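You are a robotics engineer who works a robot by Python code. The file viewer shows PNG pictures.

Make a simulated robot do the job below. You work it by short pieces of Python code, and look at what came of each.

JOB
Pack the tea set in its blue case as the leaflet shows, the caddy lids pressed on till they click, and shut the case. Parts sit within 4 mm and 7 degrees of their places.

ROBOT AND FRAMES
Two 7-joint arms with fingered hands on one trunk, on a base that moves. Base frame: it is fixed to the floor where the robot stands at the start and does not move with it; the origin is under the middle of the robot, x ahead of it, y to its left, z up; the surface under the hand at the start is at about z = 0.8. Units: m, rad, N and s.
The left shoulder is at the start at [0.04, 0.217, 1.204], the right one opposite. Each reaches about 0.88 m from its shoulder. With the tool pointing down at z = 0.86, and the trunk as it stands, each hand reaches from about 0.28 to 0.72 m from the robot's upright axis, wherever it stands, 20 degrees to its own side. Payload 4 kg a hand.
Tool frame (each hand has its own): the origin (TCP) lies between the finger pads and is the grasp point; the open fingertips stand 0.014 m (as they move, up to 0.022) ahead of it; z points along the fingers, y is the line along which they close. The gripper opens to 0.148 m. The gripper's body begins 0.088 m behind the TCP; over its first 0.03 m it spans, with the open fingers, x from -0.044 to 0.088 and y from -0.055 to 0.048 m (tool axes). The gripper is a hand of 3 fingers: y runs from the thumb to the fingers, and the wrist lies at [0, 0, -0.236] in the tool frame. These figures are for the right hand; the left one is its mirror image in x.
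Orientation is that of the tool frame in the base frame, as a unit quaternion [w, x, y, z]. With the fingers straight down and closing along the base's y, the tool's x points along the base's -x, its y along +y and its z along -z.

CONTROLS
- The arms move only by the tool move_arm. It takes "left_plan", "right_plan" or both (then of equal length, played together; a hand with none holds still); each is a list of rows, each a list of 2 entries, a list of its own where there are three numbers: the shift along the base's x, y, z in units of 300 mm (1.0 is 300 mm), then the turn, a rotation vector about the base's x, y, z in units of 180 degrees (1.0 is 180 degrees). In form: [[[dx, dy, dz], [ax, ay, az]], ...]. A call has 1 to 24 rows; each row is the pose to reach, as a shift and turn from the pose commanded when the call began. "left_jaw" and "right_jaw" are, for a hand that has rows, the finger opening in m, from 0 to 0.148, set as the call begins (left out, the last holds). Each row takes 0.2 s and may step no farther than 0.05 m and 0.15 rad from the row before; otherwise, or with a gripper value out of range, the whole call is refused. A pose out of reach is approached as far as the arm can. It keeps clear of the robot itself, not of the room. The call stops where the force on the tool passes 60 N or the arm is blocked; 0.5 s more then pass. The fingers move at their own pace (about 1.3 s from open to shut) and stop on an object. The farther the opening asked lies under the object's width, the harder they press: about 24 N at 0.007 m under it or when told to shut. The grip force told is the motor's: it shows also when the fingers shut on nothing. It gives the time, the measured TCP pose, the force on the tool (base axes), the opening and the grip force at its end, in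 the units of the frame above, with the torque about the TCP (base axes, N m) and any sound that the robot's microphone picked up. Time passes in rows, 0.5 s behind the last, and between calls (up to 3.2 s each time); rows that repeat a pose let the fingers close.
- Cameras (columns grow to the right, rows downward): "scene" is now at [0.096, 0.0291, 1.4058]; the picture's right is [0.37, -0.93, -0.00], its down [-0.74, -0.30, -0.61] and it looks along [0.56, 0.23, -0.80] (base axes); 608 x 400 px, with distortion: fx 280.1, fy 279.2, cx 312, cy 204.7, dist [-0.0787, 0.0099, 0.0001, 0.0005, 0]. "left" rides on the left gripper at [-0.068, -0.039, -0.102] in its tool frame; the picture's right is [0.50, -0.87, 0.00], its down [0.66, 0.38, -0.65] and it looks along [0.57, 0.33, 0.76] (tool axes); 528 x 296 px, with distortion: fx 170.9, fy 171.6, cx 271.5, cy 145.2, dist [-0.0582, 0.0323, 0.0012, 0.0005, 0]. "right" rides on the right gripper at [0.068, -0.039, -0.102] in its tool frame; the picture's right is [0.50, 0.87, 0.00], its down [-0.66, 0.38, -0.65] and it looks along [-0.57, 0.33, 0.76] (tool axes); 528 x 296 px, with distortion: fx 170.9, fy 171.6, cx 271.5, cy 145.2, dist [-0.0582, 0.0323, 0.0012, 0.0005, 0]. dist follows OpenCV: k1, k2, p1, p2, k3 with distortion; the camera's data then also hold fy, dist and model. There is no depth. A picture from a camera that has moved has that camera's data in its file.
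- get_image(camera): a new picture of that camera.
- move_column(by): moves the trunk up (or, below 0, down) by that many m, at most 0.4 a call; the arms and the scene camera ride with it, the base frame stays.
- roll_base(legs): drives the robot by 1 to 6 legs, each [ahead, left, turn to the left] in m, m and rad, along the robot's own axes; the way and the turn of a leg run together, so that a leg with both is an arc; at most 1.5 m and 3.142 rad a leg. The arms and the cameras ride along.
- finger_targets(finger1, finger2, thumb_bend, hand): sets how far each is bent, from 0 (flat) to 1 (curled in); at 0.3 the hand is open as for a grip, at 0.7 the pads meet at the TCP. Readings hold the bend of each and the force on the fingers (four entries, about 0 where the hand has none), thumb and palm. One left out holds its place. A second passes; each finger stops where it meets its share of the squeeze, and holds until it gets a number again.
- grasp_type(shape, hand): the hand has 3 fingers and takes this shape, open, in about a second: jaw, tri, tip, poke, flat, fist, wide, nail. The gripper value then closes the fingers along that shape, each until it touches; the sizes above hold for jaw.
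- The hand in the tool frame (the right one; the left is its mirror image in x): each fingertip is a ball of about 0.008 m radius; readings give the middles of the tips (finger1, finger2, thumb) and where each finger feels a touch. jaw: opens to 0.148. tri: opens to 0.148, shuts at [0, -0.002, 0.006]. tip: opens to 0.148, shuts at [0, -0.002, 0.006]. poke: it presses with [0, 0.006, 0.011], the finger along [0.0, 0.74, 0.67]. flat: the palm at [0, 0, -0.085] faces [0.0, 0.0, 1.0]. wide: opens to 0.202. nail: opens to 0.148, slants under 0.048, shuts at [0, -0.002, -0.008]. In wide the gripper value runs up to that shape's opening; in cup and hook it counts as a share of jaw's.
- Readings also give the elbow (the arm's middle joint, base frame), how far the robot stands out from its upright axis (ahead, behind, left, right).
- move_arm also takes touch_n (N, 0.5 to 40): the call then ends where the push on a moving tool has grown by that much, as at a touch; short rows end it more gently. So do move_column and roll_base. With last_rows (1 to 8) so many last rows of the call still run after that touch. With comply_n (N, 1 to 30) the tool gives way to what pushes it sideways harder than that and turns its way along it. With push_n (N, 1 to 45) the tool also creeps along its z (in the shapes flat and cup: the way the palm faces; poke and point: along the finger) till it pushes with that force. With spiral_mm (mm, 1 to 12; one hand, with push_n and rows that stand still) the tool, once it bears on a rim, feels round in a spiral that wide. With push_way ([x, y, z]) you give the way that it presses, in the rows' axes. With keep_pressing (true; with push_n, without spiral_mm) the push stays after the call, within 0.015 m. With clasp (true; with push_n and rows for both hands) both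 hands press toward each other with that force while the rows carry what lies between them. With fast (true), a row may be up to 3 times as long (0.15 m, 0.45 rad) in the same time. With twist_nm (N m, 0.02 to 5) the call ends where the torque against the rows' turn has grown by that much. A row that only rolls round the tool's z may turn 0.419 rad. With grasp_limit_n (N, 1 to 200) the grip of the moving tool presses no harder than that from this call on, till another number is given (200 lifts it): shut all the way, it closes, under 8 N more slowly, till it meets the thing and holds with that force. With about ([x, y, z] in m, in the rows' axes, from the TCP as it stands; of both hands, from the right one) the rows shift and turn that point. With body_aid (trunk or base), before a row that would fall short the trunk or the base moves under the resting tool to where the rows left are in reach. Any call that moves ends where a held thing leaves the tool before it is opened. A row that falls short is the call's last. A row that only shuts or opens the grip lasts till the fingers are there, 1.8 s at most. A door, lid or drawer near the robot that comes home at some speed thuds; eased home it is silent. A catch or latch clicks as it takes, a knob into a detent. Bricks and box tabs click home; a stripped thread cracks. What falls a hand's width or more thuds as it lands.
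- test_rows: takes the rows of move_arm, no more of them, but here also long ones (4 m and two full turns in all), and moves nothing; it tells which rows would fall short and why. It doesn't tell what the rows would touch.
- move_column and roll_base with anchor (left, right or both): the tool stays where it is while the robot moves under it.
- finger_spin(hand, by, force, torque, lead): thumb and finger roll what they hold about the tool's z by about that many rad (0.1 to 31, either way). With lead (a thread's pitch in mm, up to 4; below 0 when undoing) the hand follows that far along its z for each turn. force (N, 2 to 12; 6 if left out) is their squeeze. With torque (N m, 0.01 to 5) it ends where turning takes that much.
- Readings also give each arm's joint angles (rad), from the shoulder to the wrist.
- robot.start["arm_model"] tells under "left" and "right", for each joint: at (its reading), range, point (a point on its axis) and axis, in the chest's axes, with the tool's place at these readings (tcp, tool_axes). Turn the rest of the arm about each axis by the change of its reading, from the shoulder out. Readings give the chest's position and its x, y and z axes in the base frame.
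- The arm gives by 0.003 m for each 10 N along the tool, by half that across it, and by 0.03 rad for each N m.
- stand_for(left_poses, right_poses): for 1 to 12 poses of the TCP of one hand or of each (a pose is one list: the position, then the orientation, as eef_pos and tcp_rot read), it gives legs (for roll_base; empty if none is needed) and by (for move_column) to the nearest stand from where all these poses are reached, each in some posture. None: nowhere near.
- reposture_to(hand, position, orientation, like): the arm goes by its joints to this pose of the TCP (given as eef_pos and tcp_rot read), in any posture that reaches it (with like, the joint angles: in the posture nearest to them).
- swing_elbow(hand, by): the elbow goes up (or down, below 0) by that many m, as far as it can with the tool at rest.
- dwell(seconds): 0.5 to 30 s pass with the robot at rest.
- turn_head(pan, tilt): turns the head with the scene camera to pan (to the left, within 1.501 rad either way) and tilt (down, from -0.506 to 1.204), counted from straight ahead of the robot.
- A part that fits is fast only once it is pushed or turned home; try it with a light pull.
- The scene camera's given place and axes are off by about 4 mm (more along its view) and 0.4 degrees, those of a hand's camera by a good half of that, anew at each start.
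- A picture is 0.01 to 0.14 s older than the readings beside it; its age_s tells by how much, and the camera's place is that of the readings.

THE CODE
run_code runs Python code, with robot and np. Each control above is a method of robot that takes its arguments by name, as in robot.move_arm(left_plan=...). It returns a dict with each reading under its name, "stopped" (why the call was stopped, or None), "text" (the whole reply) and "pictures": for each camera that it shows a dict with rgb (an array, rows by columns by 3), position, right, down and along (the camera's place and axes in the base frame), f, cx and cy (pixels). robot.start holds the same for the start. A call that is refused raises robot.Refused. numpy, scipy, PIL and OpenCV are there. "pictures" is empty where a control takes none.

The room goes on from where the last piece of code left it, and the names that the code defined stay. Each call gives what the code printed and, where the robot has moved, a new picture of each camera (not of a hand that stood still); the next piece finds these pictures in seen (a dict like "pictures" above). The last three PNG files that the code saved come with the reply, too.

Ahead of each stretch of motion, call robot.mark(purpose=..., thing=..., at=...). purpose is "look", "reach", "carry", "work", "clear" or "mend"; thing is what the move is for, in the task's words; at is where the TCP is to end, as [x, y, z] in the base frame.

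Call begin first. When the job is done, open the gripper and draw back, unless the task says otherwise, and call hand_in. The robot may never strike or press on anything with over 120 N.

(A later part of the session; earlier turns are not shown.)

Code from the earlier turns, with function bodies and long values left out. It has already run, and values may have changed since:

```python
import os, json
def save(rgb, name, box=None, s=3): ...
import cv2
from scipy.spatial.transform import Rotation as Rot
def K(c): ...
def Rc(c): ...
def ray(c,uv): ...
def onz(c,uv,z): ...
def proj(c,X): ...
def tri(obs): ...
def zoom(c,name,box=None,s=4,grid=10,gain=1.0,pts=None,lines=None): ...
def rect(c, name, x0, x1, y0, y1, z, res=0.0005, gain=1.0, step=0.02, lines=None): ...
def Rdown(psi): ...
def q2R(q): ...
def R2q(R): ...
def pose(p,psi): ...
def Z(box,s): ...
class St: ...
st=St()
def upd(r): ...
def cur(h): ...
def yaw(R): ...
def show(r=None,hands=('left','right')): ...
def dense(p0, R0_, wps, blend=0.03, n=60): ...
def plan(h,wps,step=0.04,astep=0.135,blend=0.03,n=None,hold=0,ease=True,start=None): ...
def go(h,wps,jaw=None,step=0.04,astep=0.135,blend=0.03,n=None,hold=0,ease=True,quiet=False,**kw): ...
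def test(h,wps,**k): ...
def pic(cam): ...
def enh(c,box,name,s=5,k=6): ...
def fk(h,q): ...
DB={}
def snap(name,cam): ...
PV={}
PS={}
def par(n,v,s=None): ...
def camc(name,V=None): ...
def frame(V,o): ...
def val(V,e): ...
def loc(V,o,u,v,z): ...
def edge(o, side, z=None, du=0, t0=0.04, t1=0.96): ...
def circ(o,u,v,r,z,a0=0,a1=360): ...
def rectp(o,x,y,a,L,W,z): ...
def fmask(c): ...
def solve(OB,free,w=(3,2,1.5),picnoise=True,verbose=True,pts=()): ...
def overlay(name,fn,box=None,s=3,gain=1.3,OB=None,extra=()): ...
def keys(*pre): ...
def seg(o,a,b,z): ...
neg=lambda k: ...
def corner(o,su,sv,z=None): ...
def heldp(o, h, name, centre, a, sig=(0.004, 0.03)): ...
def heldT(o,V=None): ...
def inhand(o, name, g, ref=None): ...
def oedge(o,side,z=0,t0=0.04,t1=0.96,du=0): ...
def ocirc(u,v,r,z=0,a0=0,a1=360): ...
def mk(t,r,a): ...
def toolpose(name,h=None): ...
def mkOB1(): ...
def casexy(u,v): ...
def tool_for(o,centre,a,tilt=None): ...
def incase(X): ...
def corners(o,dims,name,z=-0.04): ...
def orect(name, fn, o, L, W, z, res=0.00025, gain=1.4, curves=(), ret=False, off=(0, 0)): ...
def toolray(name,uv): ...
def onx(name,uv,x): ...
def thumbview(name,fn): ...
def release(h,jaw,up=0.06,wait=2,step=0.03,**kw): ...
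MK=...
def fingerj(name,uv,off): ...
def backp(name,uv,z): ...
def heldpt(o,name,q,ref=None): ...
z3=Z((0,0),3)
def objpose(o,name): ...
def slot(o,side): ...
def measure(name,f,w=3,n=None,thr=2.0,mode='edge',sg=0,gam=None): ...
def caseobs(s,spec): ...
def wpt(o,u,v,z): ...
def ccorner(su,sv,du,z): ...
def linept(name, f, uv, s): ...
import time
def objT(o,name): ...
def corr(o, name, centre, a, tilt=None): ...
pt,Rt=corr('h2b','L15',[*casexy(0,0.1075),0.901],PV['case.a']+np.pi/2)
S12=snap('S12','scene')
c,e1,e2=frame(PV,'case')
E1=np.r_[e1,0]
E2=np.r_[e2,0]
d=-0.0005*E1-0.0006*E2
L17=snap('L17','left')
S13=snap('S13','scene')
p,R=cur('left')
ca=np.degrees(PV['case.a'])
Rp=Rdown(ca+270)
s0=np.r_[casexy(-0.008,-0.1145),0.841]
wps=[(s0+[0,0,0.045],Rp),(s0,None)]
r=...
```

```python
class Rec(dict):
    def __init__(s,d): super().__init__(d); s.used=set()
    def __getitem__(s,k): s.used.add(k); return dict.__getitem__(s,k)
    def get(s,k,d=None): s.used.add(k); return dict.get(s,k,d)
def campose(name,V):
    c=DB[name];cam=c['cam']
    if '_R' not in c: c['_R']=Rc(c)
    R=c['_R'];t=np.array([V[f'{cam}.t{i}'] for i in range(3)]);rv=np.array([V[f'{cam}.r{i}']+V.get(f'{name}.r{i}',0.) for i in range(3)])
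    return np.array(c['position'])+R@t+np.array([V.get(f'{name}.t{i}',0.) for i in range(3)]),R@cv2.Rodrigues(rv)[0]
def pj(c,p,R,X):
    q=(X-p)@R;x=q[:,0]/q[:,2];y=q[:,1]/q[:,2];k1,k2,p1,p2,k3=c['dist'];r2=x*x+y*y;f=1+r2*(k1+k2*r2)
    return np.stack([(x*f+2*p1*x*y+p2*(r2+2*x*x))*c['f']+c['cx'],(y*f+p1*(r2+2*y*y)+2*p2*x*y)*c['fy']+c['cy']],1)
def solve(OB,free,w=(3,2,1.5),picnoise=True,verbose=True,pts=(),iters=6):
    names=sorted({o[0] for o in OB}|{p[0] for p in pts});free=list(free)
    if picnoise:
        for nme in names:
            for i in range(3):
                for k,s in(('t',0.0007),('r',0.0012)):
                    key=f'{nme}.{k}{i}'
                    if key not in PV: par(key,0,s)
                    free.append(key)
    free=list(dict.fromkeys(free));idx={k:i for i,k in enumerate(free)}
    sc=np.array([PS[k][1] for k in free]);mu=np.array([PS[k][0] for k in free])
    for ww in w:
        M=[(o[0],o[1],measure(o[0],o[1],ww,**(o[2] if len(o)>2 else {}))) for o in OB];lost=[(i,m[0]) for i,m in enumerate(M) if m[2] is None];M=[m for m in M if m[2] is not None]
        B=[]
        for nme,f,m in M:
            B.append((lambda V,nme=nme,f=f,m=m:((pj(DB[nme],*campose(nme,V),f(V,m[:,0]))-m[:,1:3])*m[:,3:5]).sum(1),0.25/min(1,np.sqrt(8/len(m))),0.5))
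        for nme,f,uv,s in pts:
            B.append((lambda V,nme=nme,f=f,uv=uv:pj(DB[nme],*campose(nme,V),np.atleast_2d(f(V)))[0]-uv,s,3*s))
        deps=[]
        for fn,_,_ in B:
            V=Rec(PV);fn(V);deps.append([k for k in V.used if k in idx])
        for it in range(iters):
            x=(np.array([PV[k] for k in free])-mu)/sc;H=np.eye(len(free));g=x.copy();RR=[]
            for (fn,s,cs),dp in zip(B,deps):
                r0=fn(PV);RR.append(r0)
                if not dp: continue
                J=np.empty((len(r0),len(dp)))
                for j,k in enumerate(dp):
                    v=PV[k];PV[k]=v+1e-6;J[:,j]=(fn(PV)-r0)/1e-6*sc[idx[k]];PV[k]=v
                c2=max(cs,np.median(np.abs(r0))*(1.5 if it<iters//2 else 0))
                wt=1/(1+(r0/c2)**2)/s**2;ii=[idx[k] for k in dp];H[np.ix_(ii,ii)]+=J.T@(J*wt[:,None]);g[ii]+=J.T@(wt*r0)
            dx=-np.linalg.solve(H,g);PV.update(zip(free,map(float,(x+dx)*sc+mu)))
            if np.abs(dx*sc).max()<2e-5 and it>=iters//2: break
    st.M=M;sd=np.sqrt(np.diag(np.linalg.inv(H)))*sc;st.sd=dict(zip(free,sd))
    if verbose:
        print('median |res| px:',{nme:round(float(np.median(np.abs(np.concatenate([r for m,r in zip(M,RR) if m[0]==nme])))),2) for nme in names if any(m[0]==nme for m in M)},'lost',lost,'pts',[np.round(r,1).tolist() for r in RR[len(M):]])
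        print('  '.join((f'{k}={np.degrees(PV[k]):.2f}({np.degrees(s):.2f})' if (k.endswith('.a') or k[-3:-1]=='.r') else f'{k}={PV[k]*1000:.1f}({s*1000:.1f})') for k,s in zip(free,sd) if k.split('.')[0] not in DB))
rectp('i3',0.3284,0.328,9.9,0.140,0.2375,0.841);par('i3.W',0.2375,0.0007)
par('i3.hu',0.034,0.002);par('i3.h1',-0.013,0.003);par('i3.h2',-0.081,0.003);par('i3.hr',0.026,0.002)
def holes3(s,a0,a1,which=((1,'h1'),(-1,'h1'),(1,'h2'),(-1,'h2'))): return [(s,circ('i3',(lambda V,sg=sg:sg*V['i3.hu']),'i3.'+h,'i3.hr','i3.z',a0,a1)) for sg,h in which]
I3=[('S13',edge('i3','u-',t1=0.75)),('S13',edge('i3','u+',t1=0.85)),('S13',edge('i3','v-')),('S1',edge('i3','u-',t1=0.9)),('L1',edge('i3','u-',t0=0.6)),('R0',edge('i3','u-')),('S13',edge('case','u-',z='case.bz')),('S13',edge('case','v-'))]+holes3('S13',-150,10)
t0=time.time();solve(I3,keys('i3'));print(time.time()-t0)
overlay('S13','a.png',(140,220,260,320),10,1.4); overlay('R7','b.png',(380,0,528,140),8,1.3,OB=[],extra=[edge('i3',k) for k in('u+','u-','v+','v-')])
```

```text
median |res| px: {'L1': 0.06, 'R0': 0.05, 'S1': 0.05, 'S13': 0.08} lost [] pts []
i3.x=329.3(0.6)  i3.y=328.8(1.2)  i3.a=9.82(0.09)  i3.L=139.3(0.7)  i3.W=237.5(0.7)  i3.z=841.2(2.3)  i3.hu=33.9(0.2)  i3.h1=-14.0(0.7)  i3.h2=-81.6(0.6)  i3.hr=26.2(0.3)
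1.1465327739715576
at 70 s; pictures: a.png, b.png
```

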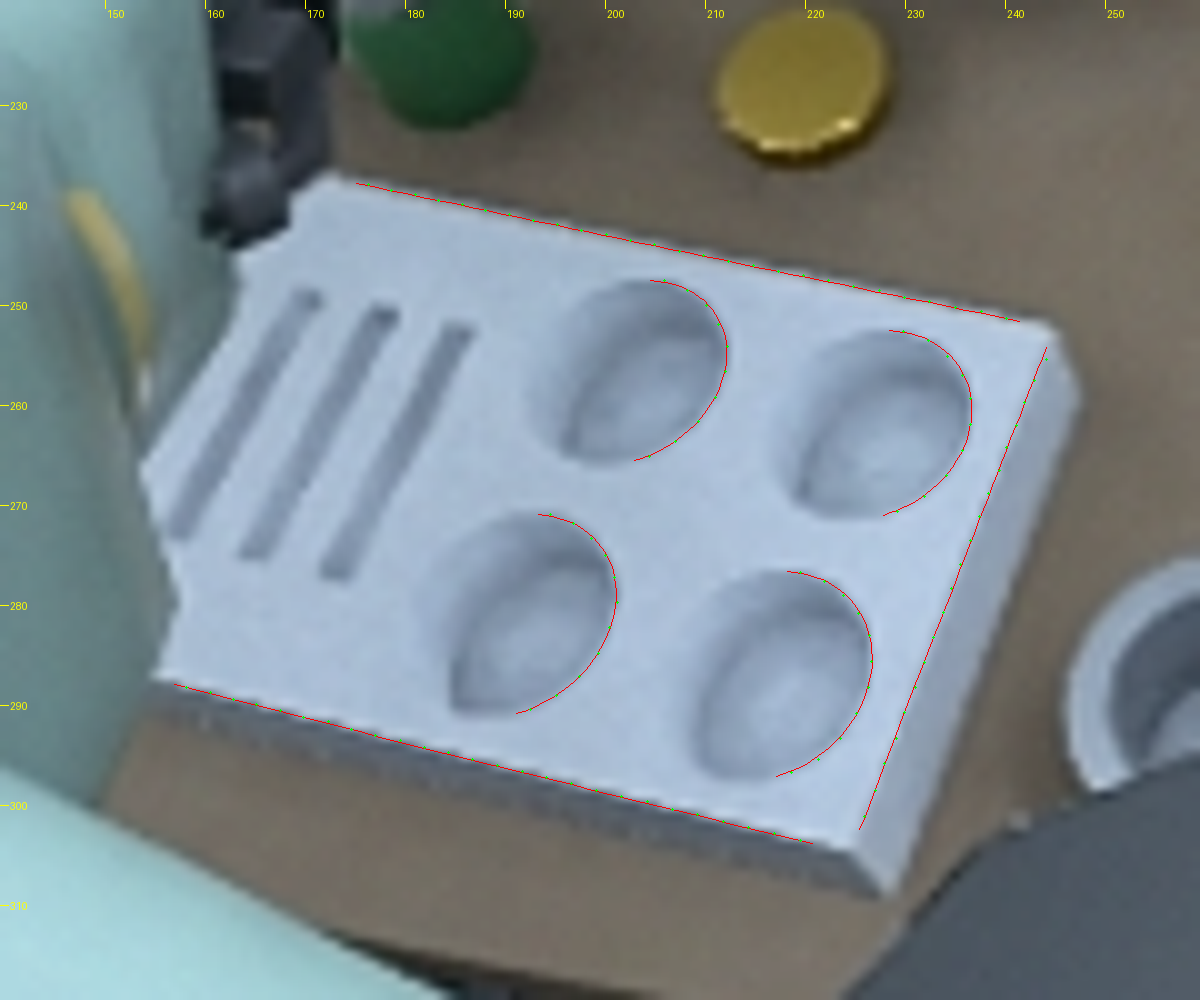

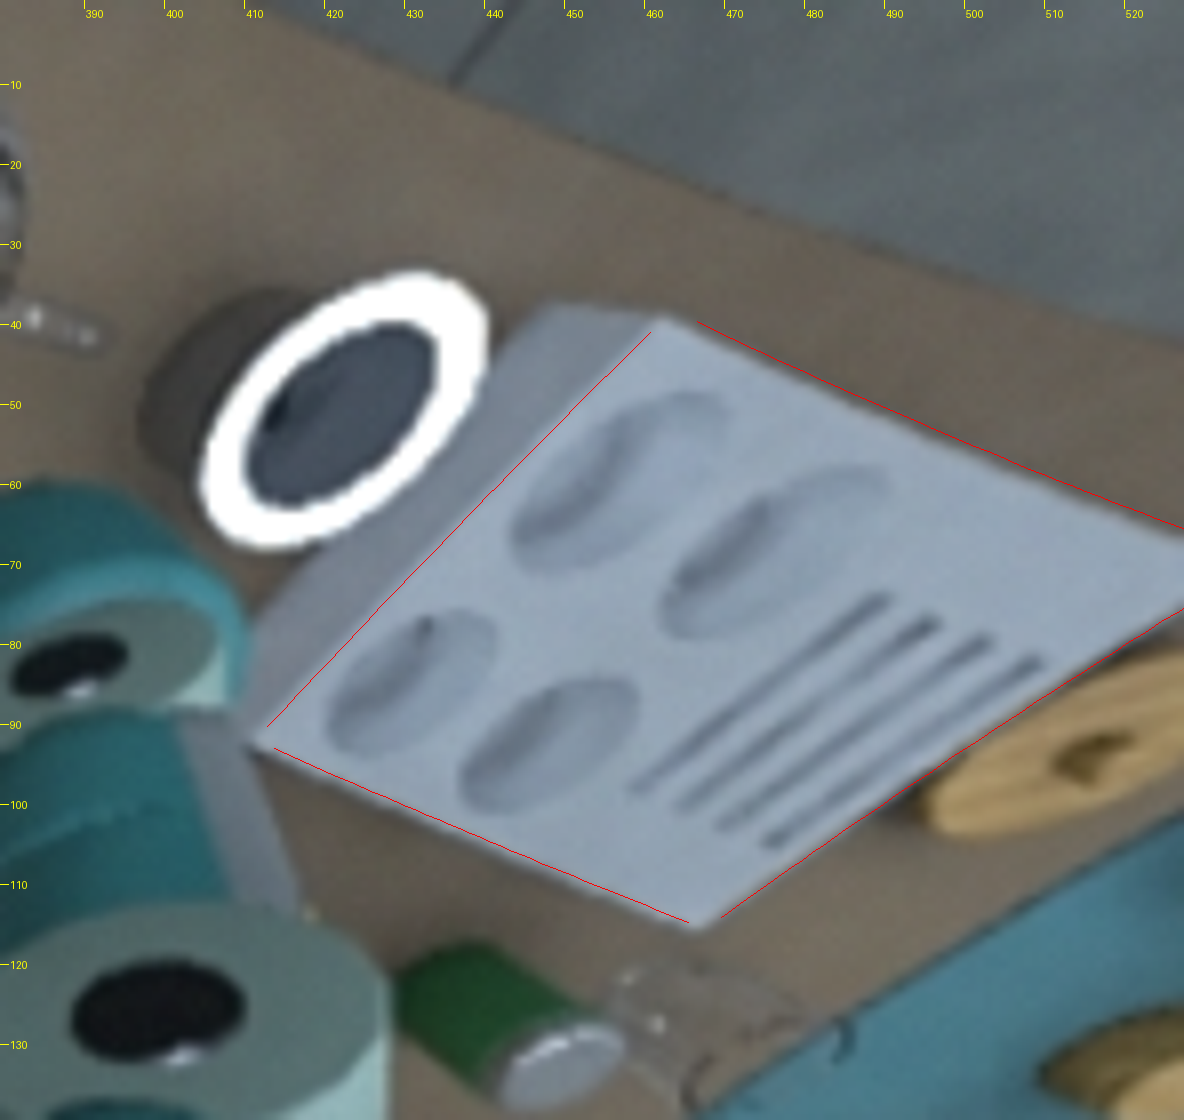

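```python
g3=loc(PV,'i3',0.0107,-0.0373,0.8365)[0]; psi3=np.degrees(PV['i3.a'])+225
p,R=cur('left')
wps=[(p-0.004*E2+[0,0,0.012],None),(p-0.004*E2+[-0.01,0.01,0.07],None),([0.5,0.13,0.96],Rdown(260)),(g3+[0,0,0.112],Rdown(psi3))]
r=test('left',wps)
if 'every row' in r['text']:
    robot.mark(purpose="reach",thing="cup insert (by three holes)",at=list(map(float,g3)))
    go('left',wps,blend=0.015)
    r=upd(robot.move_column(by=-0.08)); show(r,('left',))
    L20=snap('L20','left'); DB['L20']['open']=False; DB['L20']['masks']=[[(122,296),(124,116),(185,90),(235,90),(235,124),(182,150),(192,258),(254,238),(256,154),(284,154),(286,238),(340,258),(360,152),(303,125),(303,90),(345,90),(418,114),(428,296)]]; MK['r40']=DB['L20']['masks'][0]
    S15=snap('S15','scene')
    overlay('L20','a.png',None,3,1.4,OB=holes3('L20',0,360),extra=[edge('i3',k) for k in('u+','u-','v+','v-')])
```

```text
15 rows: every row is in reach
left fingertips at the last pose, as now bent (base frame): [[0.305, 0.298, 0.942], [0.362, 0.257, 0.942], [0.367, 0.326, 0.942]]
t 74.2 stopped: None base [0.0747, -0.0877, -0.002] chest [0.0819, -0.0926, 1.2866]
  left [0.3449, 0.2926, 0.9489] yaw -124.9 z [ 0.001  0.002 -1.   ] F [-0.4, -0.8, -0.2] M [-0.01, 0.0, 0.01] gap 0.0641 gf 0.1 bend [0.53, 0.53, 0.53] ff [0.0, 0.0, 0.1, 0.0, 0.0, 0.0]
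    tips [[-0.0349, 0.0198, 0.0055], [0.035, 0.0193, 0.007], [0.0001, -0.0399, 0.0066]] q [1.403, 1.531, -1.833, 2.405, -2.356, 1.538, 1.436]
   ["left joints allow a turn about the tool's z of: [4.363, -1.571]"]
t 75.8 stopped: None base [0.0747, -0.0877, -0.002] chest [0.0818, -0.0913, 1.2065]
  left [0.3443, 0.2933, 0.8697] yaw -124.9 z [ 0.002 -0.001 -1.   ] F [0.2, -0.6, -0.2] M [-0.02, -0.02, 0.01] gap 0.0641 gf 0.0 bend [0.53, 0.53, 0.53] ff [0.0, 0.1, 0.0, 0.1, 0.0, 0.0]
    tips [[-0.0349, 0.0198, 0.0055], [0.035, 0.0193, 0.007], [0.0001, -0.0399, 0.0066]] q [1.477, 1.529, -1.902, 2.407, -2.353, 1.536, 1.436]
at 76 s; pictures: scene, right, left, a.png
```

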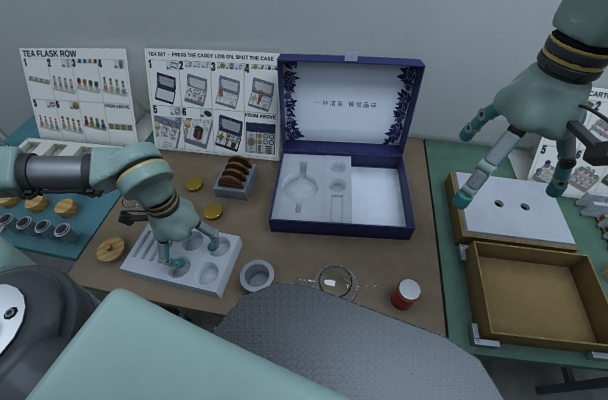

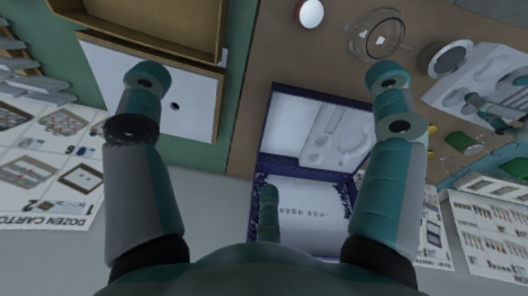

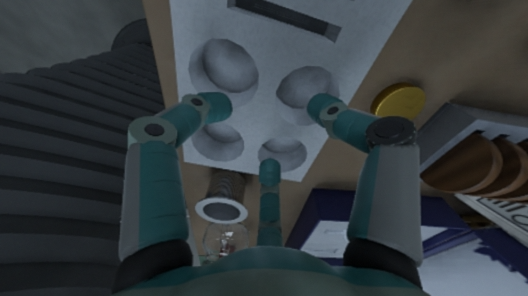

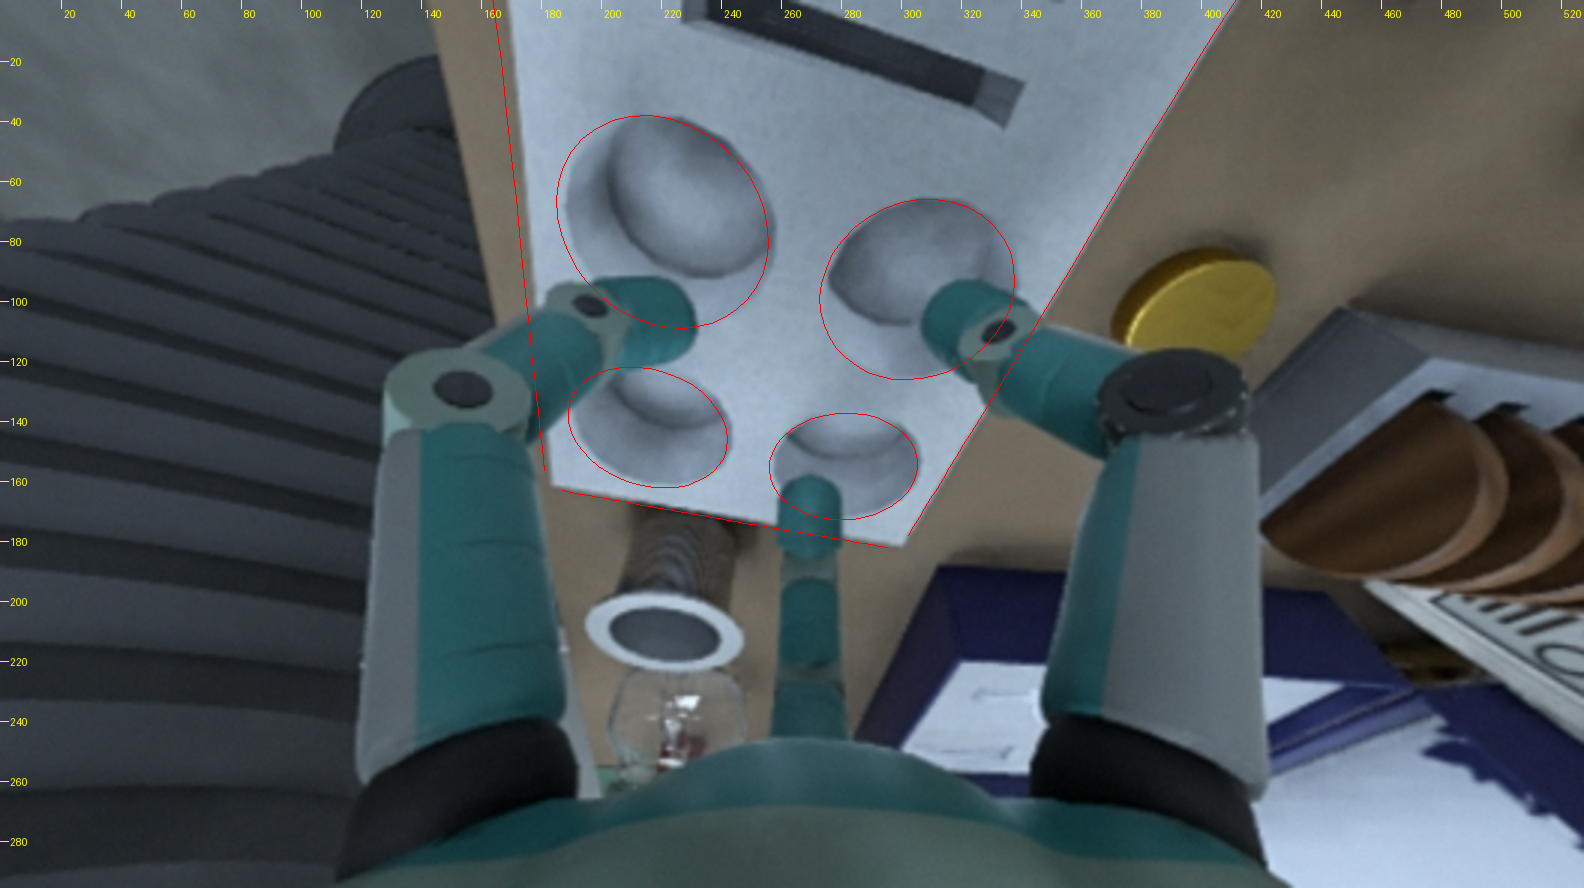

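```python
I3b=[('L20',edge('i3','u-',t0=0.2)),('L20',edge('i3','u+',t0=0.02)),('L20',edge('i3','v-',t1=0.6)),('L20',edge('tab','u-',t0=0.55,t1=0.75))]+holes3('L20',0,360)+[('S15',edge('i3','u-')),('S15',edge('i3','v-')),('S15',edge('i3','v+',t1=0.7)),('S15',edge('case','u-',z='case.bz'))]
solve(I3+I3b,keys('i3'),w=(6,3,1.5))
g3=loc(PV,'i3',0.0107,PV['i3.h1']-0.0233,PV['i3.z']-0.011+0.006)[0]; psi3=np.degrees(PV['i3.a'])+225
def tcp_now(name):
    # true tool position at that picture, by the fit
    c=DB[name];return toolpose(name)[0]+np.array([PV.get(f'{name}.t{i}',0) for i in range(3)])
print(g3,tcp_now('L20'),cur('left')[0])
def goto(h,name,wps,**k):
    # waypoints in true coordinates, corrected by what picture `name` (taken at the present pose) says
    off=cur(h)[0]-tcp_now(name); return go(h,[(None if p is None else np.array(p)+off,R) for p,R in wps],**k)
goto('left','L20',[(g3+[0,0,0.018],Rdown(psi3)),(g3,None)],step=0.012,blend=0.003)
if np.linalg.norm(st.r['left_wrist_force'])<2.5:
    r=upd(robot.finger_targets(finger1=0.63,finger2=0.63,thumb_bend=0.73,hand='left')); show(r,('left',))
L21=snap('L21','left'); DB['L21']['open']=False; zoom(L21,'a.png',None,3,20,1.4)
```

```text
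median |res| px: {'L1': 0.05, 'L20': 0.09, 'R0': 0.07, 'S1': 0.06, 'S13': 0.08, 'S15': 0.05} lost [] pts []
i3.x=330.2(0.2)  i3.y=329.7(0.5)  i3.a=9.75(0.06)  i3.L=139.4(0.3)  i3.W=238.0(0.4)  i3.z=838.7(0.4)  i3.hu=34.0(0.1)  i3.h1=-13.8(0.3)  i3.h2=-81.8(0.3)  i3.hr=26.4(0.1)
[0.3471 0.295  0.8337] [0.3436 0.295  0.8677] [0.3443 0.2933 0.8697]
t 77.2 stopped: None base [0.0747, -0.0877, -0.002] chest [0.082, -0.0914, 1.2066]
  left [0.3492, 0.2936, 0.8342] yaw -125.4 z [-0.001 -0.002 -1.   ] F [0.4, 0.4, -0.2] M [0.04, -0.03, -0.01] gap 0.0641 gf 0.0 bend [0.53, 0.53, 0.53] ff [0.0, 0.0, 0.0, 0.0, 0.1, 0.0]
    tips [[-0.0349, 0.0198, 0.0055], [0.035, 0.0193, 0.007], [0.0001, -0.0399, 0.0066]] q [1.389, 1.482, -1.944, 2.347, -2.396, 1.415, 1.497]
   ["left joints allow a turn about the tool's z of: [4.538, -1.396]"]
t 78.5 stopped: None base [0.0747, -0.0877, -0.002] chest [0.082, -0.0914, 1.2066]
  left [0.3487, 0.2947, 0.835] yaw -125.4 z [-0.003 -0.003 -1.   ] F [0.1, 0.5, 0.9] M [-0.02, 0.04, -0.02] gap 0.0234 gf 7.2 bend [0.56, 0.57, 0.69] ff [5.1, 4.8, 0.0, 0.0, 5.0, 0.0]
    tips [[-0.0265, 0.0162, 0.0087], [0.0266, 0.0162, 0.0083], [-0.0006, -0.011, 0.0057]] q [1.391, 1.482, -1.943, 2.347, -2.395, 1.419, 1.496]
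   ['left_mean force: [-0.11, 0.06, 0.28]', 'left_touch: [[-0.0217, 0.0158, 0.0092], [0.0211, 0.0156, 0.0081], [0.0003, -0.006, 0.0058]]', 'right_mean force: [0.11, -0.01, -0.04]']
at 79 s; pictures: scene, left, a.png
```

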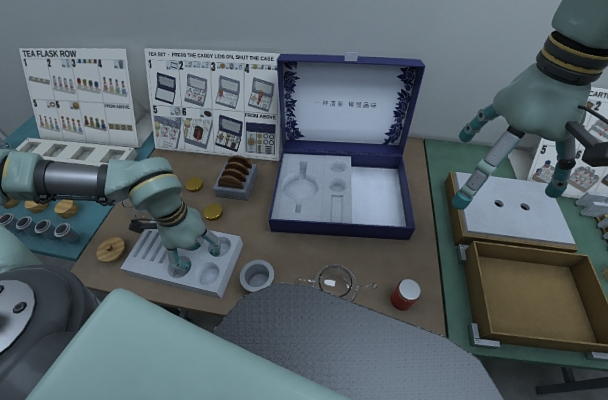

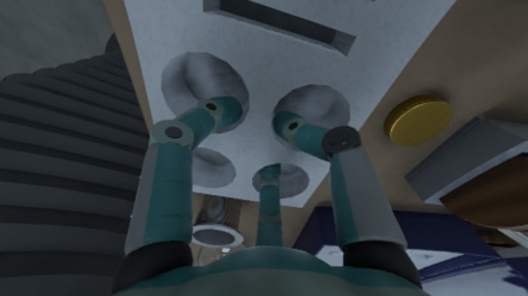

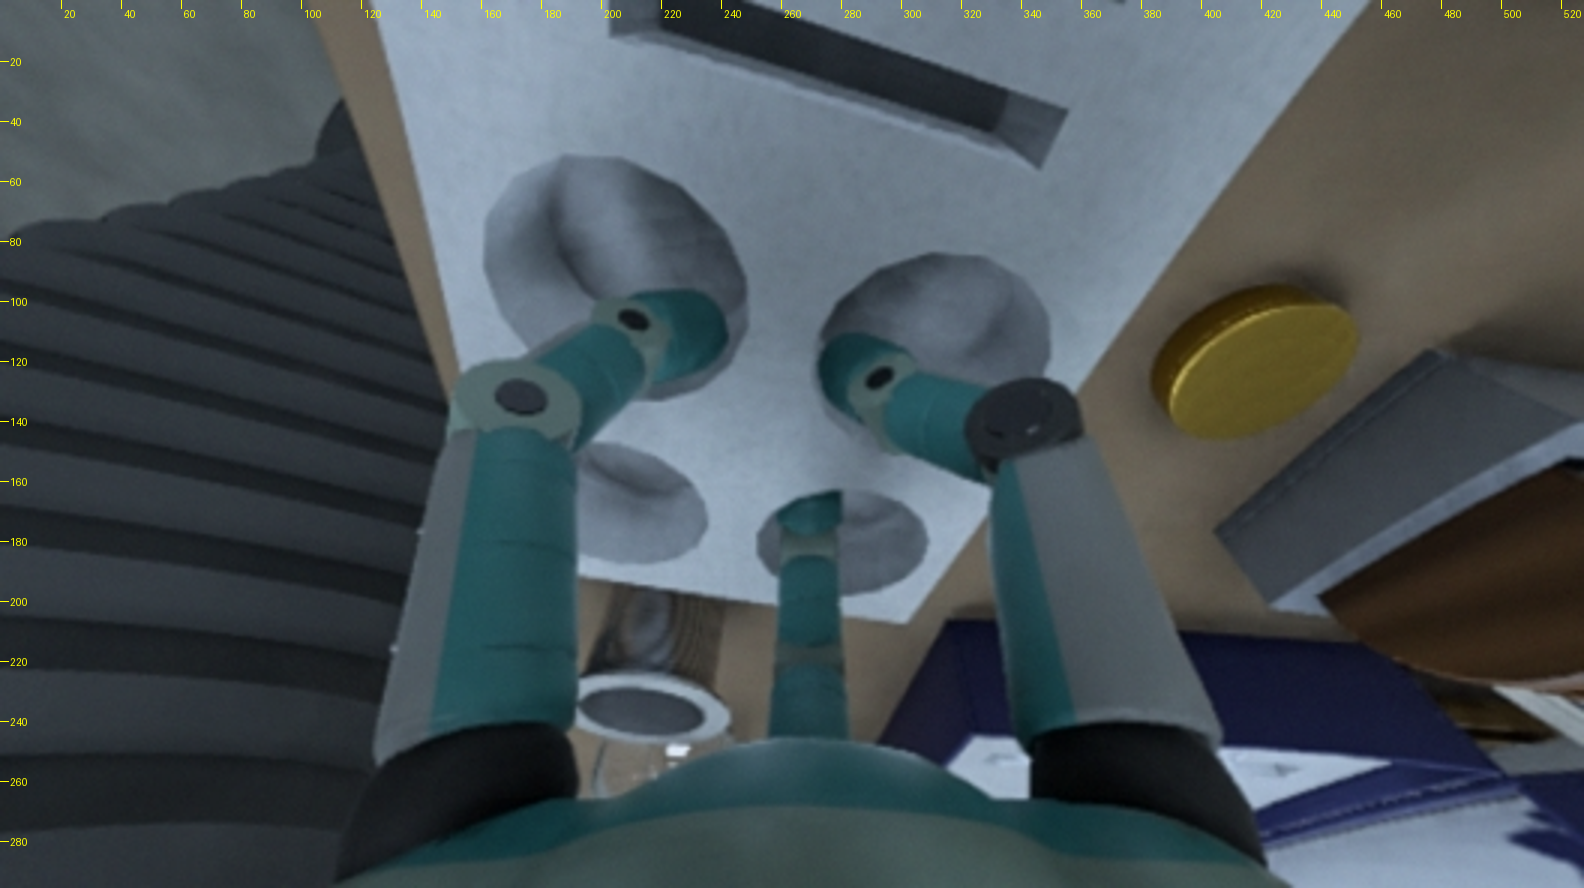

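```python
robot.mark(purpose="carry",thing="cup insert into the case",at=[0.71,-0.025,0.84])
p,R=cur('left')
go('left',[(p+[0,0,0.05],None)],step=0.018,hold=1)
MK['h3']=[(120,296),(122,250),(146,125),(192,100),(215,92),(246,96),(246,128),(197,152),(197,258),(252,238),(254,158),(286,158),(288,238),(340,258),(324,162),(270,135),(268,106),(306,106),(364,124),(412,250),(422,296)]
L22=snap('L22','left'); DB['L22']['open']=False; DB['L22']['masks']=[MK['h3']]; DB['L21']['masks']=[MK['h3']]; S16=snap('S16','scene')
heldp('h3','left','L21',[PV['i3.x'],PV['i3.y'],PV['i3.z']],PV['i3.a'],sig=(0.005,0.05))
def oh3(o,nme): return [(nme,inhand(o,nme,g)) for g in [oedge('i3','u-',t0=0.35),oedge('i3','u+',t0=0.02),oedge('i3','v-',t0=0.2)]+[ocirc((lambda V,sg=sg:sg*V['i3.hu']),'i3.'+h,'i3.hr') for sg,h in((1,'h1'),(-1,'h1'),(1,'h2'),(-1,'h2'))]]
solve(oh3('h3','L22'),keys('h3'),w=(8,5,3,1.5),picnoise=False); objpose('h3','L22')
overlay('L22','a.png',None,3,1.4)
```

```text
t 80.1 stopped: None base [0.0747, -0.0877, -0.002] chest [0.0819, -0.0914, 1.2066]
  left [0.3485, 0.2932, 0.8847] yaw -125.5 z [-0.01   0.001 -1.   ] F [-0.1, -0.3, -0.5] M [0.0, 0.01, -0.01] gap 0.0198 gf 10.7 bend [0.55, 0.55, 0.8] ff [6.3, 6.2, 0.1, 0.0, 8.4, 0.0]
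    tips [[-0.0294, 0.0179, 0.009], [0.0286, 0.0181, 0.0098], [0.0007, 0.0002, 0.0029]] q [1.484, 1.532, -1.84, 2.409, -2.316, 1.604, 1.384]
   ['left_touch: [[-0.0225, 0.0167, 0.0084], [0.023, 0.0166, 0.008], [0.0, 0.0057, 0.007]]', "left joints allow a turn about the tool's z of: [4.363, -1.571]"]
median |res| px: {'L22': 0.5} lost [] pts []
h3.p0=-37.2(0.1)  h3.r0=2.27(0.10)  h3.p1=-11.5(0.2)  h3.r1=-3.04(0.16)  h3.p2=-6.2(0.2)  h3.r2=3.40(0.13)
h3 centre [0.3237 0.3255 0.8906] rpy [13.1023 -2.7332  2.3495]
at 80 s; pictures: scene, left, a.png
```

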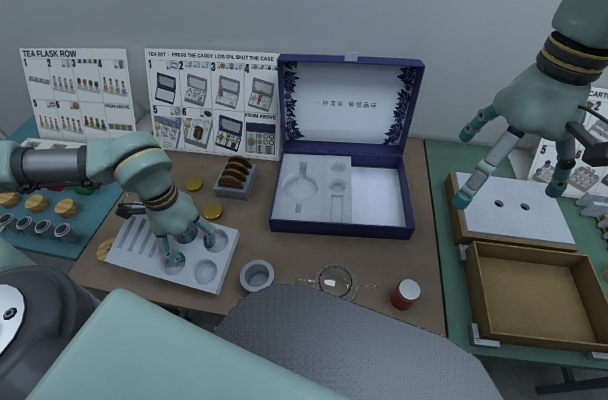

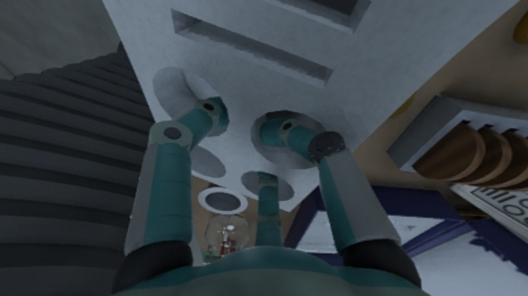

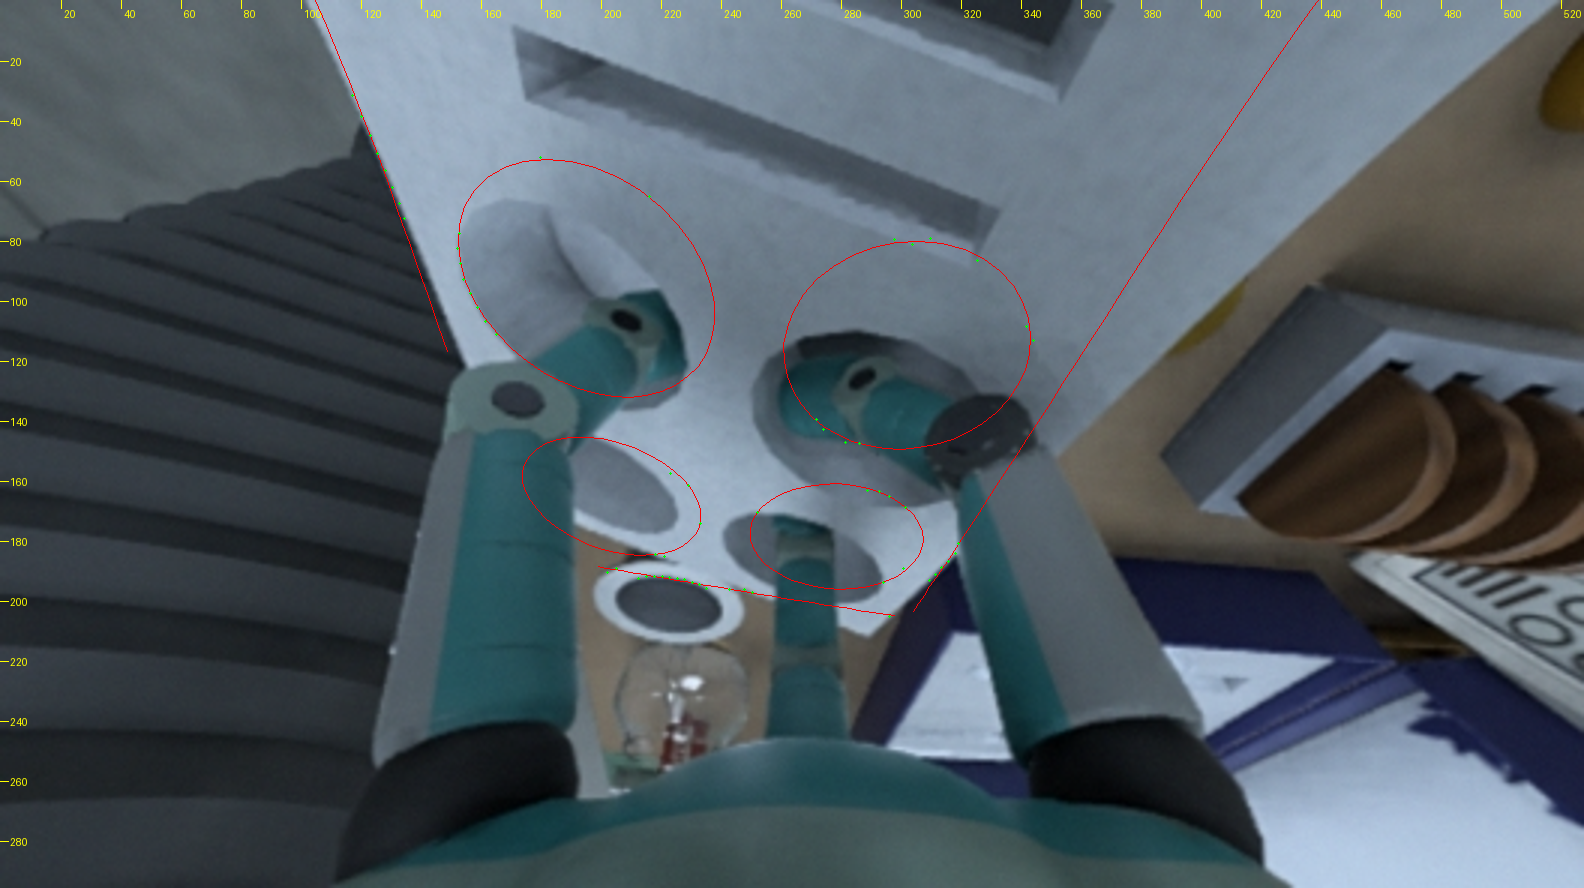

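```python
zoom(S16,'a.png',(90,190,290,310),7,10,1.4); R8=snap('R8','right'); zoom(R8,'b.png',(400,20,528,140),8,10,1.4)
L23=snap('L23','left'); DB['L23']['open']=False; print(np.abs(L23['rgb'].astype(float)-L22['rgb']).mean())
r=robot.test_rows(left_plan=[[[0,0,0],[0,0,0]]]); print(r['text'])
```

```text
1.70097299003549
every row is in reach
left fingertips at the last pose, as now bent (base frame): [[0.314, 0.295, 0.875], [0.362, 0.263, 0.875], [0.349, 0.294, 0.882]]
at 80 s; pictures: scene, a.png, b.png
```

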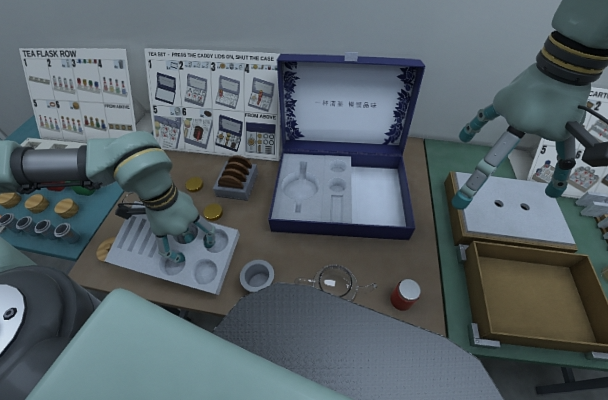

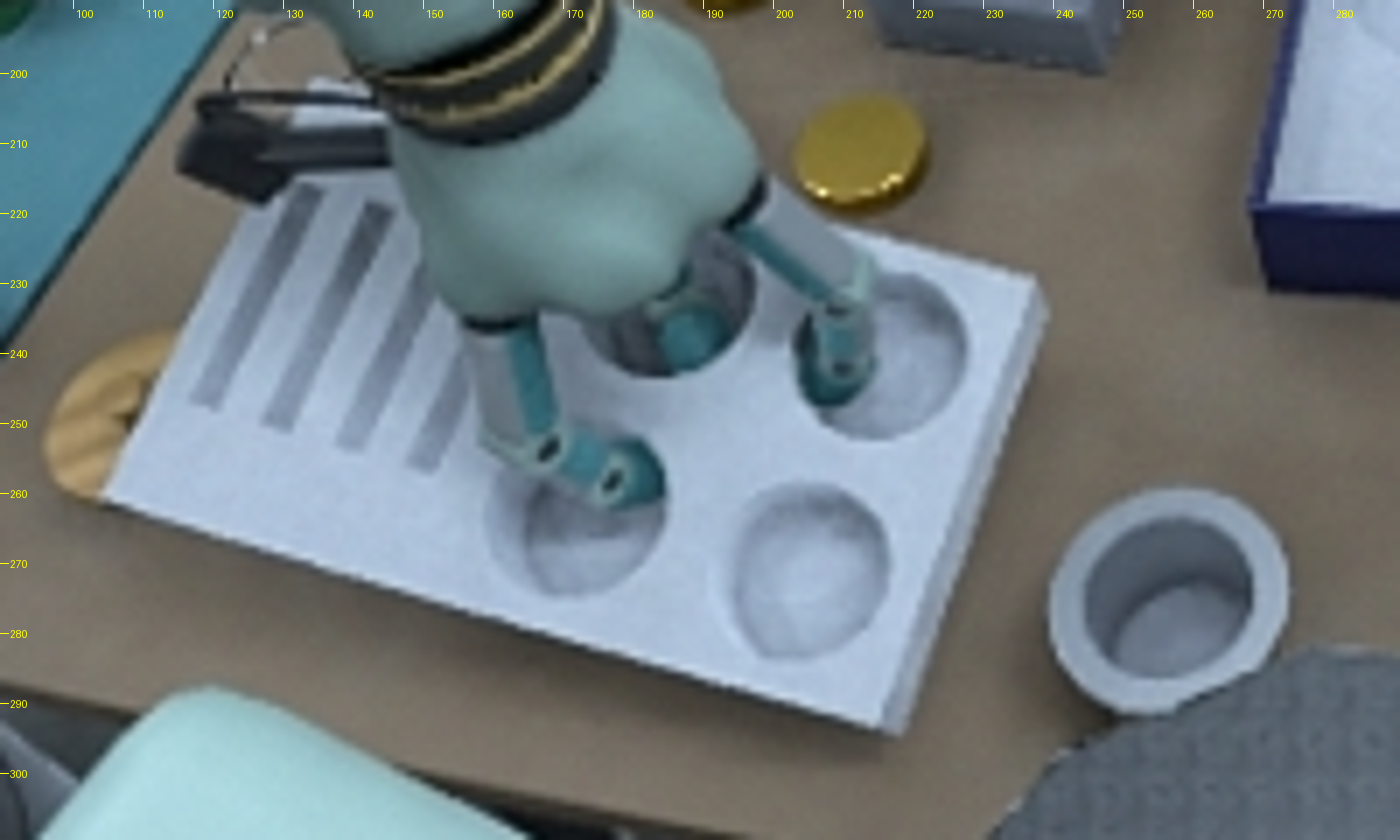

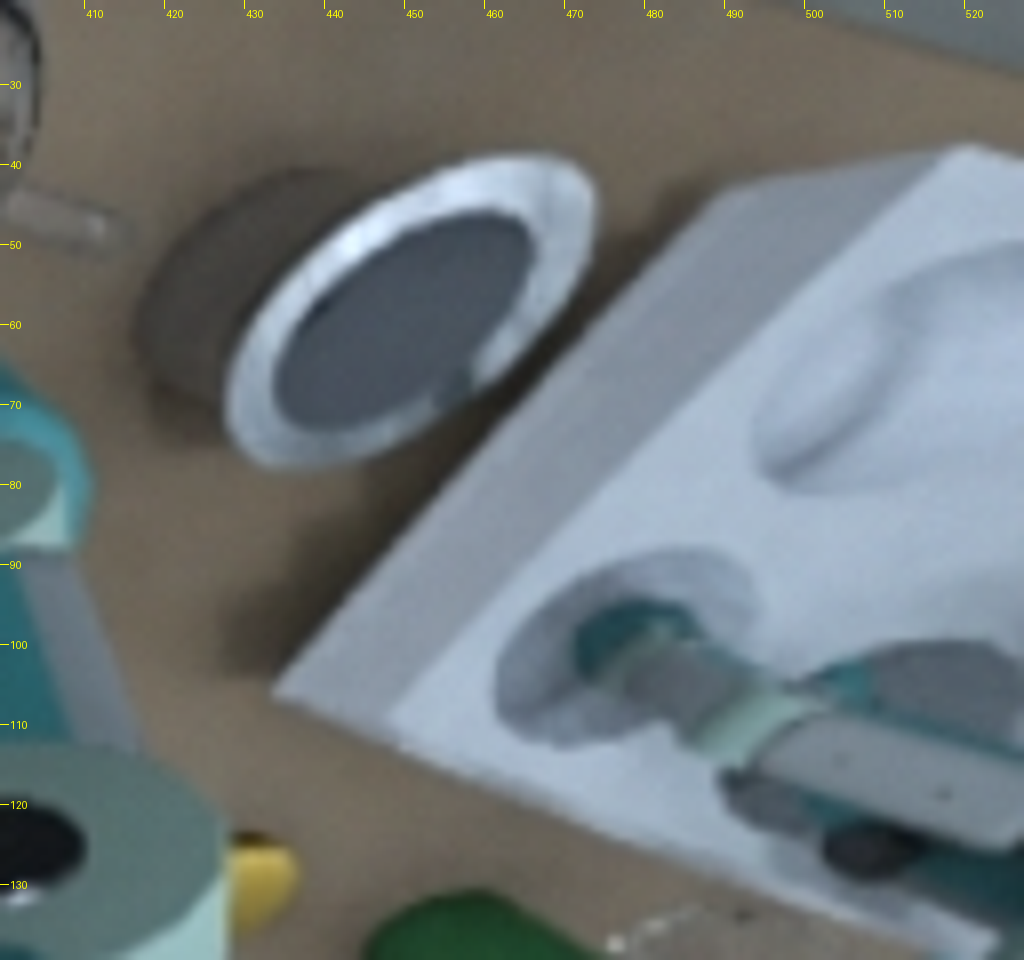

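```python
zS=Z((90,190),7);zR=Z((400,20),8)
hl,hw=PV['i3.L']/2,PV['i3.W']/2
DB['L22']['masks']=[[(120,296),(122,250),(146,125),(192,100),(215,92),(232,96),(232,128),(197,152),(197,258),(252,238),(254,166),(282,166),(286,238),(340,258),(316,166),(256,140),(258,114),(306,114),(350,128),(406,245),(422,296)]]; DB['L22'].pop('_m',None)
heldp('h3','left','L21',[PV['i3.x'],PV['i3.y'],PV['i3.z']],PV['i3.a'],sig=(0.02,0.4))
PT5=[('S16',heldpt('h3','S16',q,'L22'),np.array(zS(*uv)),0.6) for q,uv in(((-hl,hw,0),(100,499)),((-hl,-hw,0),(882,731)),((hl,-hw,0),(1036,277)),((hl,hw,0),(314,77)))]
PT5+=[('R8',heldpt('h3','R8',q,'L22'),np.array(zR(*uv)),1.0) for q,uv in(((-hl,-hw,0),(968,143)),((hl,-hw,0),(385,722)))]+[('L22',heldpt('h3','L22',(hl,-hw,0)),np.array(z3(871,635)),0.6)]
solve([],keys('h3'),w=(1,),pts=PT5,picnoise=False,iters=12)
O6=oh3('h3','L22')+[('S16',inhand('h3','S16',g,'L22')) for g in(oedge('i3','u-'),oedge('i3','v+',t1=0.7),oedge('i3','u+',t1=0.25))]
solve(O6,keys('h3'),w=(4,2,1.5),pts=PT5); objpose('h3','L22')
print(corners('h3','i3','L22'))
overlay('L22','a.png',None,3,1.4)
pt,Rt=tool_for('h3',[*casexy(0,-0.098),0.905],PV['case.a']+np.pi/2); print(pt,yaw(Rt),Rt.as_matrix()[:,2])
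```

```text
median |res| px: {} lost [] pts [[-0.2, 0.2], [-0.4, -1.0], [0.1, 0.1], [0.1, 0.2], [-0.3, 0.5], [-0.6, 0.5], [-0.6, 0.0]]
h3.p0=-33.6(0.6)  h3.r0=10.83(0.47)  h3.p1=-1.7(0.9)  h3.r1=-12.56(0.66)  h3.p2=-13.8(1.0)  h3.r2=-0.12(0.28)
median |res| px: {'L22': 0.1, 'S16': 0.07} lost [] pts [[-0.2, 0.1], [-0.4, -0.5], [0.3, 0.5], [0.2, -0.1], [-0.2, 0.0], [-0.4, 0.2], [-0.9, 0.6]]
h3.p0=-32.5(0.1)  h3.r0=11.02(0.04)  h3.p1=-1.7(0.1)  h3.r1=-13.07(0.08)  h3.p2=-13.7(0.1)  h3.r2=-0.44(0.05)
h3 centre [0.3219 0.3147 0.898 ] rpy [  8.0075 -12.5668  11.4042]
[[0.3747 0.448  0.8982]
 [0.4173 0.2184 0.8523]
 [0.24   0.429  0.8678]
 [0.2827 0.1995 0.8219]]
[ 0.6988 -0.0192  0.8915] -26.897938545132355 [ 0.2509 -0.159  -0.9549]
at 80 s; pictures: a.png
```

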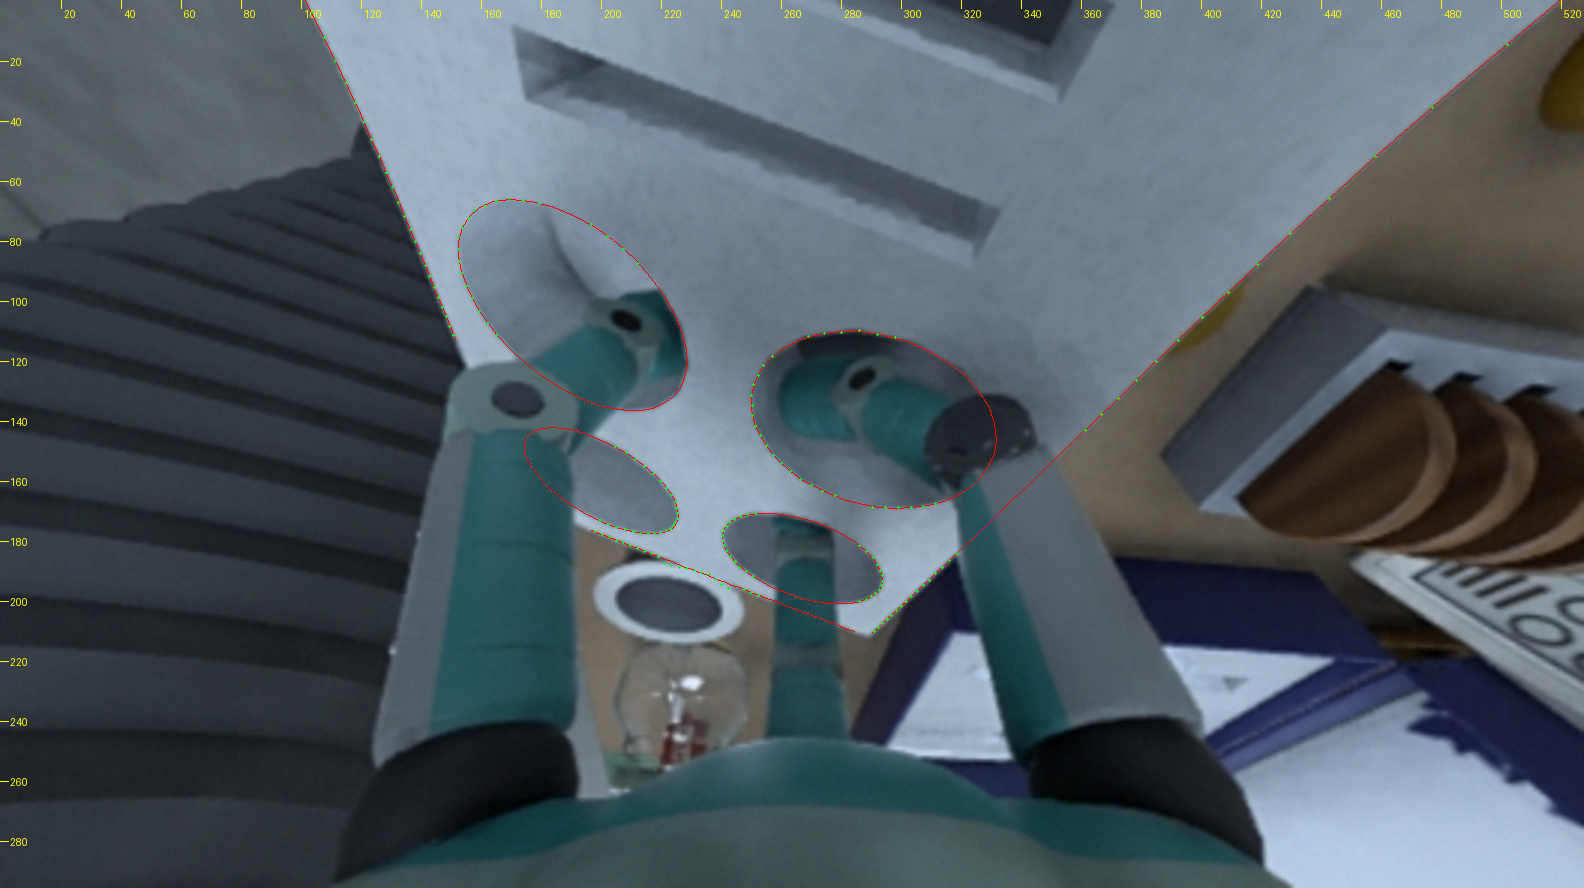

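```python
ca=PV['case.a']
w0=tool_for('h3',[0.335,0.315,0.935],np.radians(14))
w1=tool_for('h3',[0.42,0.24,0.955],np.radians(40))
w2=tool_for('h3',[*casexy(-0.025,-0.09),0.945],ca+np.pi/2)
w3=tool_for('h3',[*casexy(0,-0.098),0.908],ca+np.pi/2)
wps=[w0,w1,w2,w3]
r=test('left',wps+[(w3[0]-[0,0,0.065],None)],astep=0.135,step=0.04)
if 'every row' in r['text']:
    go('left',wps,step=0.035,astep=0.12,blend=0.02,hold=1)
    L24=snap('L24','left'); DB['L24']['open']=False; DB['L24']['masks']=DB['L22']['masks']; S17=snap('S17','scene'); R9=snap('R9','right')
    zoom(L24,'a.png',None,3,20,1.3); zoom(S17,'b.png',(250,110,430,260),7,10,1.4); zoom(R9,'c.png',(240,60,400,200),8,10,1.4)
```

```text
19 rows: every row is in reach
left fingertips at the last pose, as now bent (base frame): [[0.704, -0.054, 0.826], [0.73, -0.002, 0.825], [0.699, -0.019, 0.827]]
t 85.0 stopped: None base [0.0747, -0.0877, -0.002] chest [0.0835, -0.095, 1.2059]
  left [0.7, -0.0171, 0.8943] yaw -26.7 z [ 0.249 -0.153 -0.956] F [-0.2, 0.8, 0.1] M [0.04, 0.01, 0.03] gap 0.0198 gf 10.3 bend [0.55, 0.55, 0.82] ff [6.3, 6.2, 0.1, 0.0, 8.0, 0.0]
    tips [[-0.0294, 0.0179, 0.009], [0.0287, 0.0188, 0.0086], [0.0001, 0.0011, 0.0001]] q [1.147, 0.333, -1.091, 1.389, -2.721, 1.834, 2.988]
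   ['left_touch: [[-0.0237, 0.0155, 0.0088], [0.024, 0.0155, 0.0077], [0.0003, 0.0046, 0.0072]]', "left joints allow a turn about the tool's z of: [6.283, 0.0]"]
at 85 s; pictures: scene, left, a.png, b.png, c.png
```

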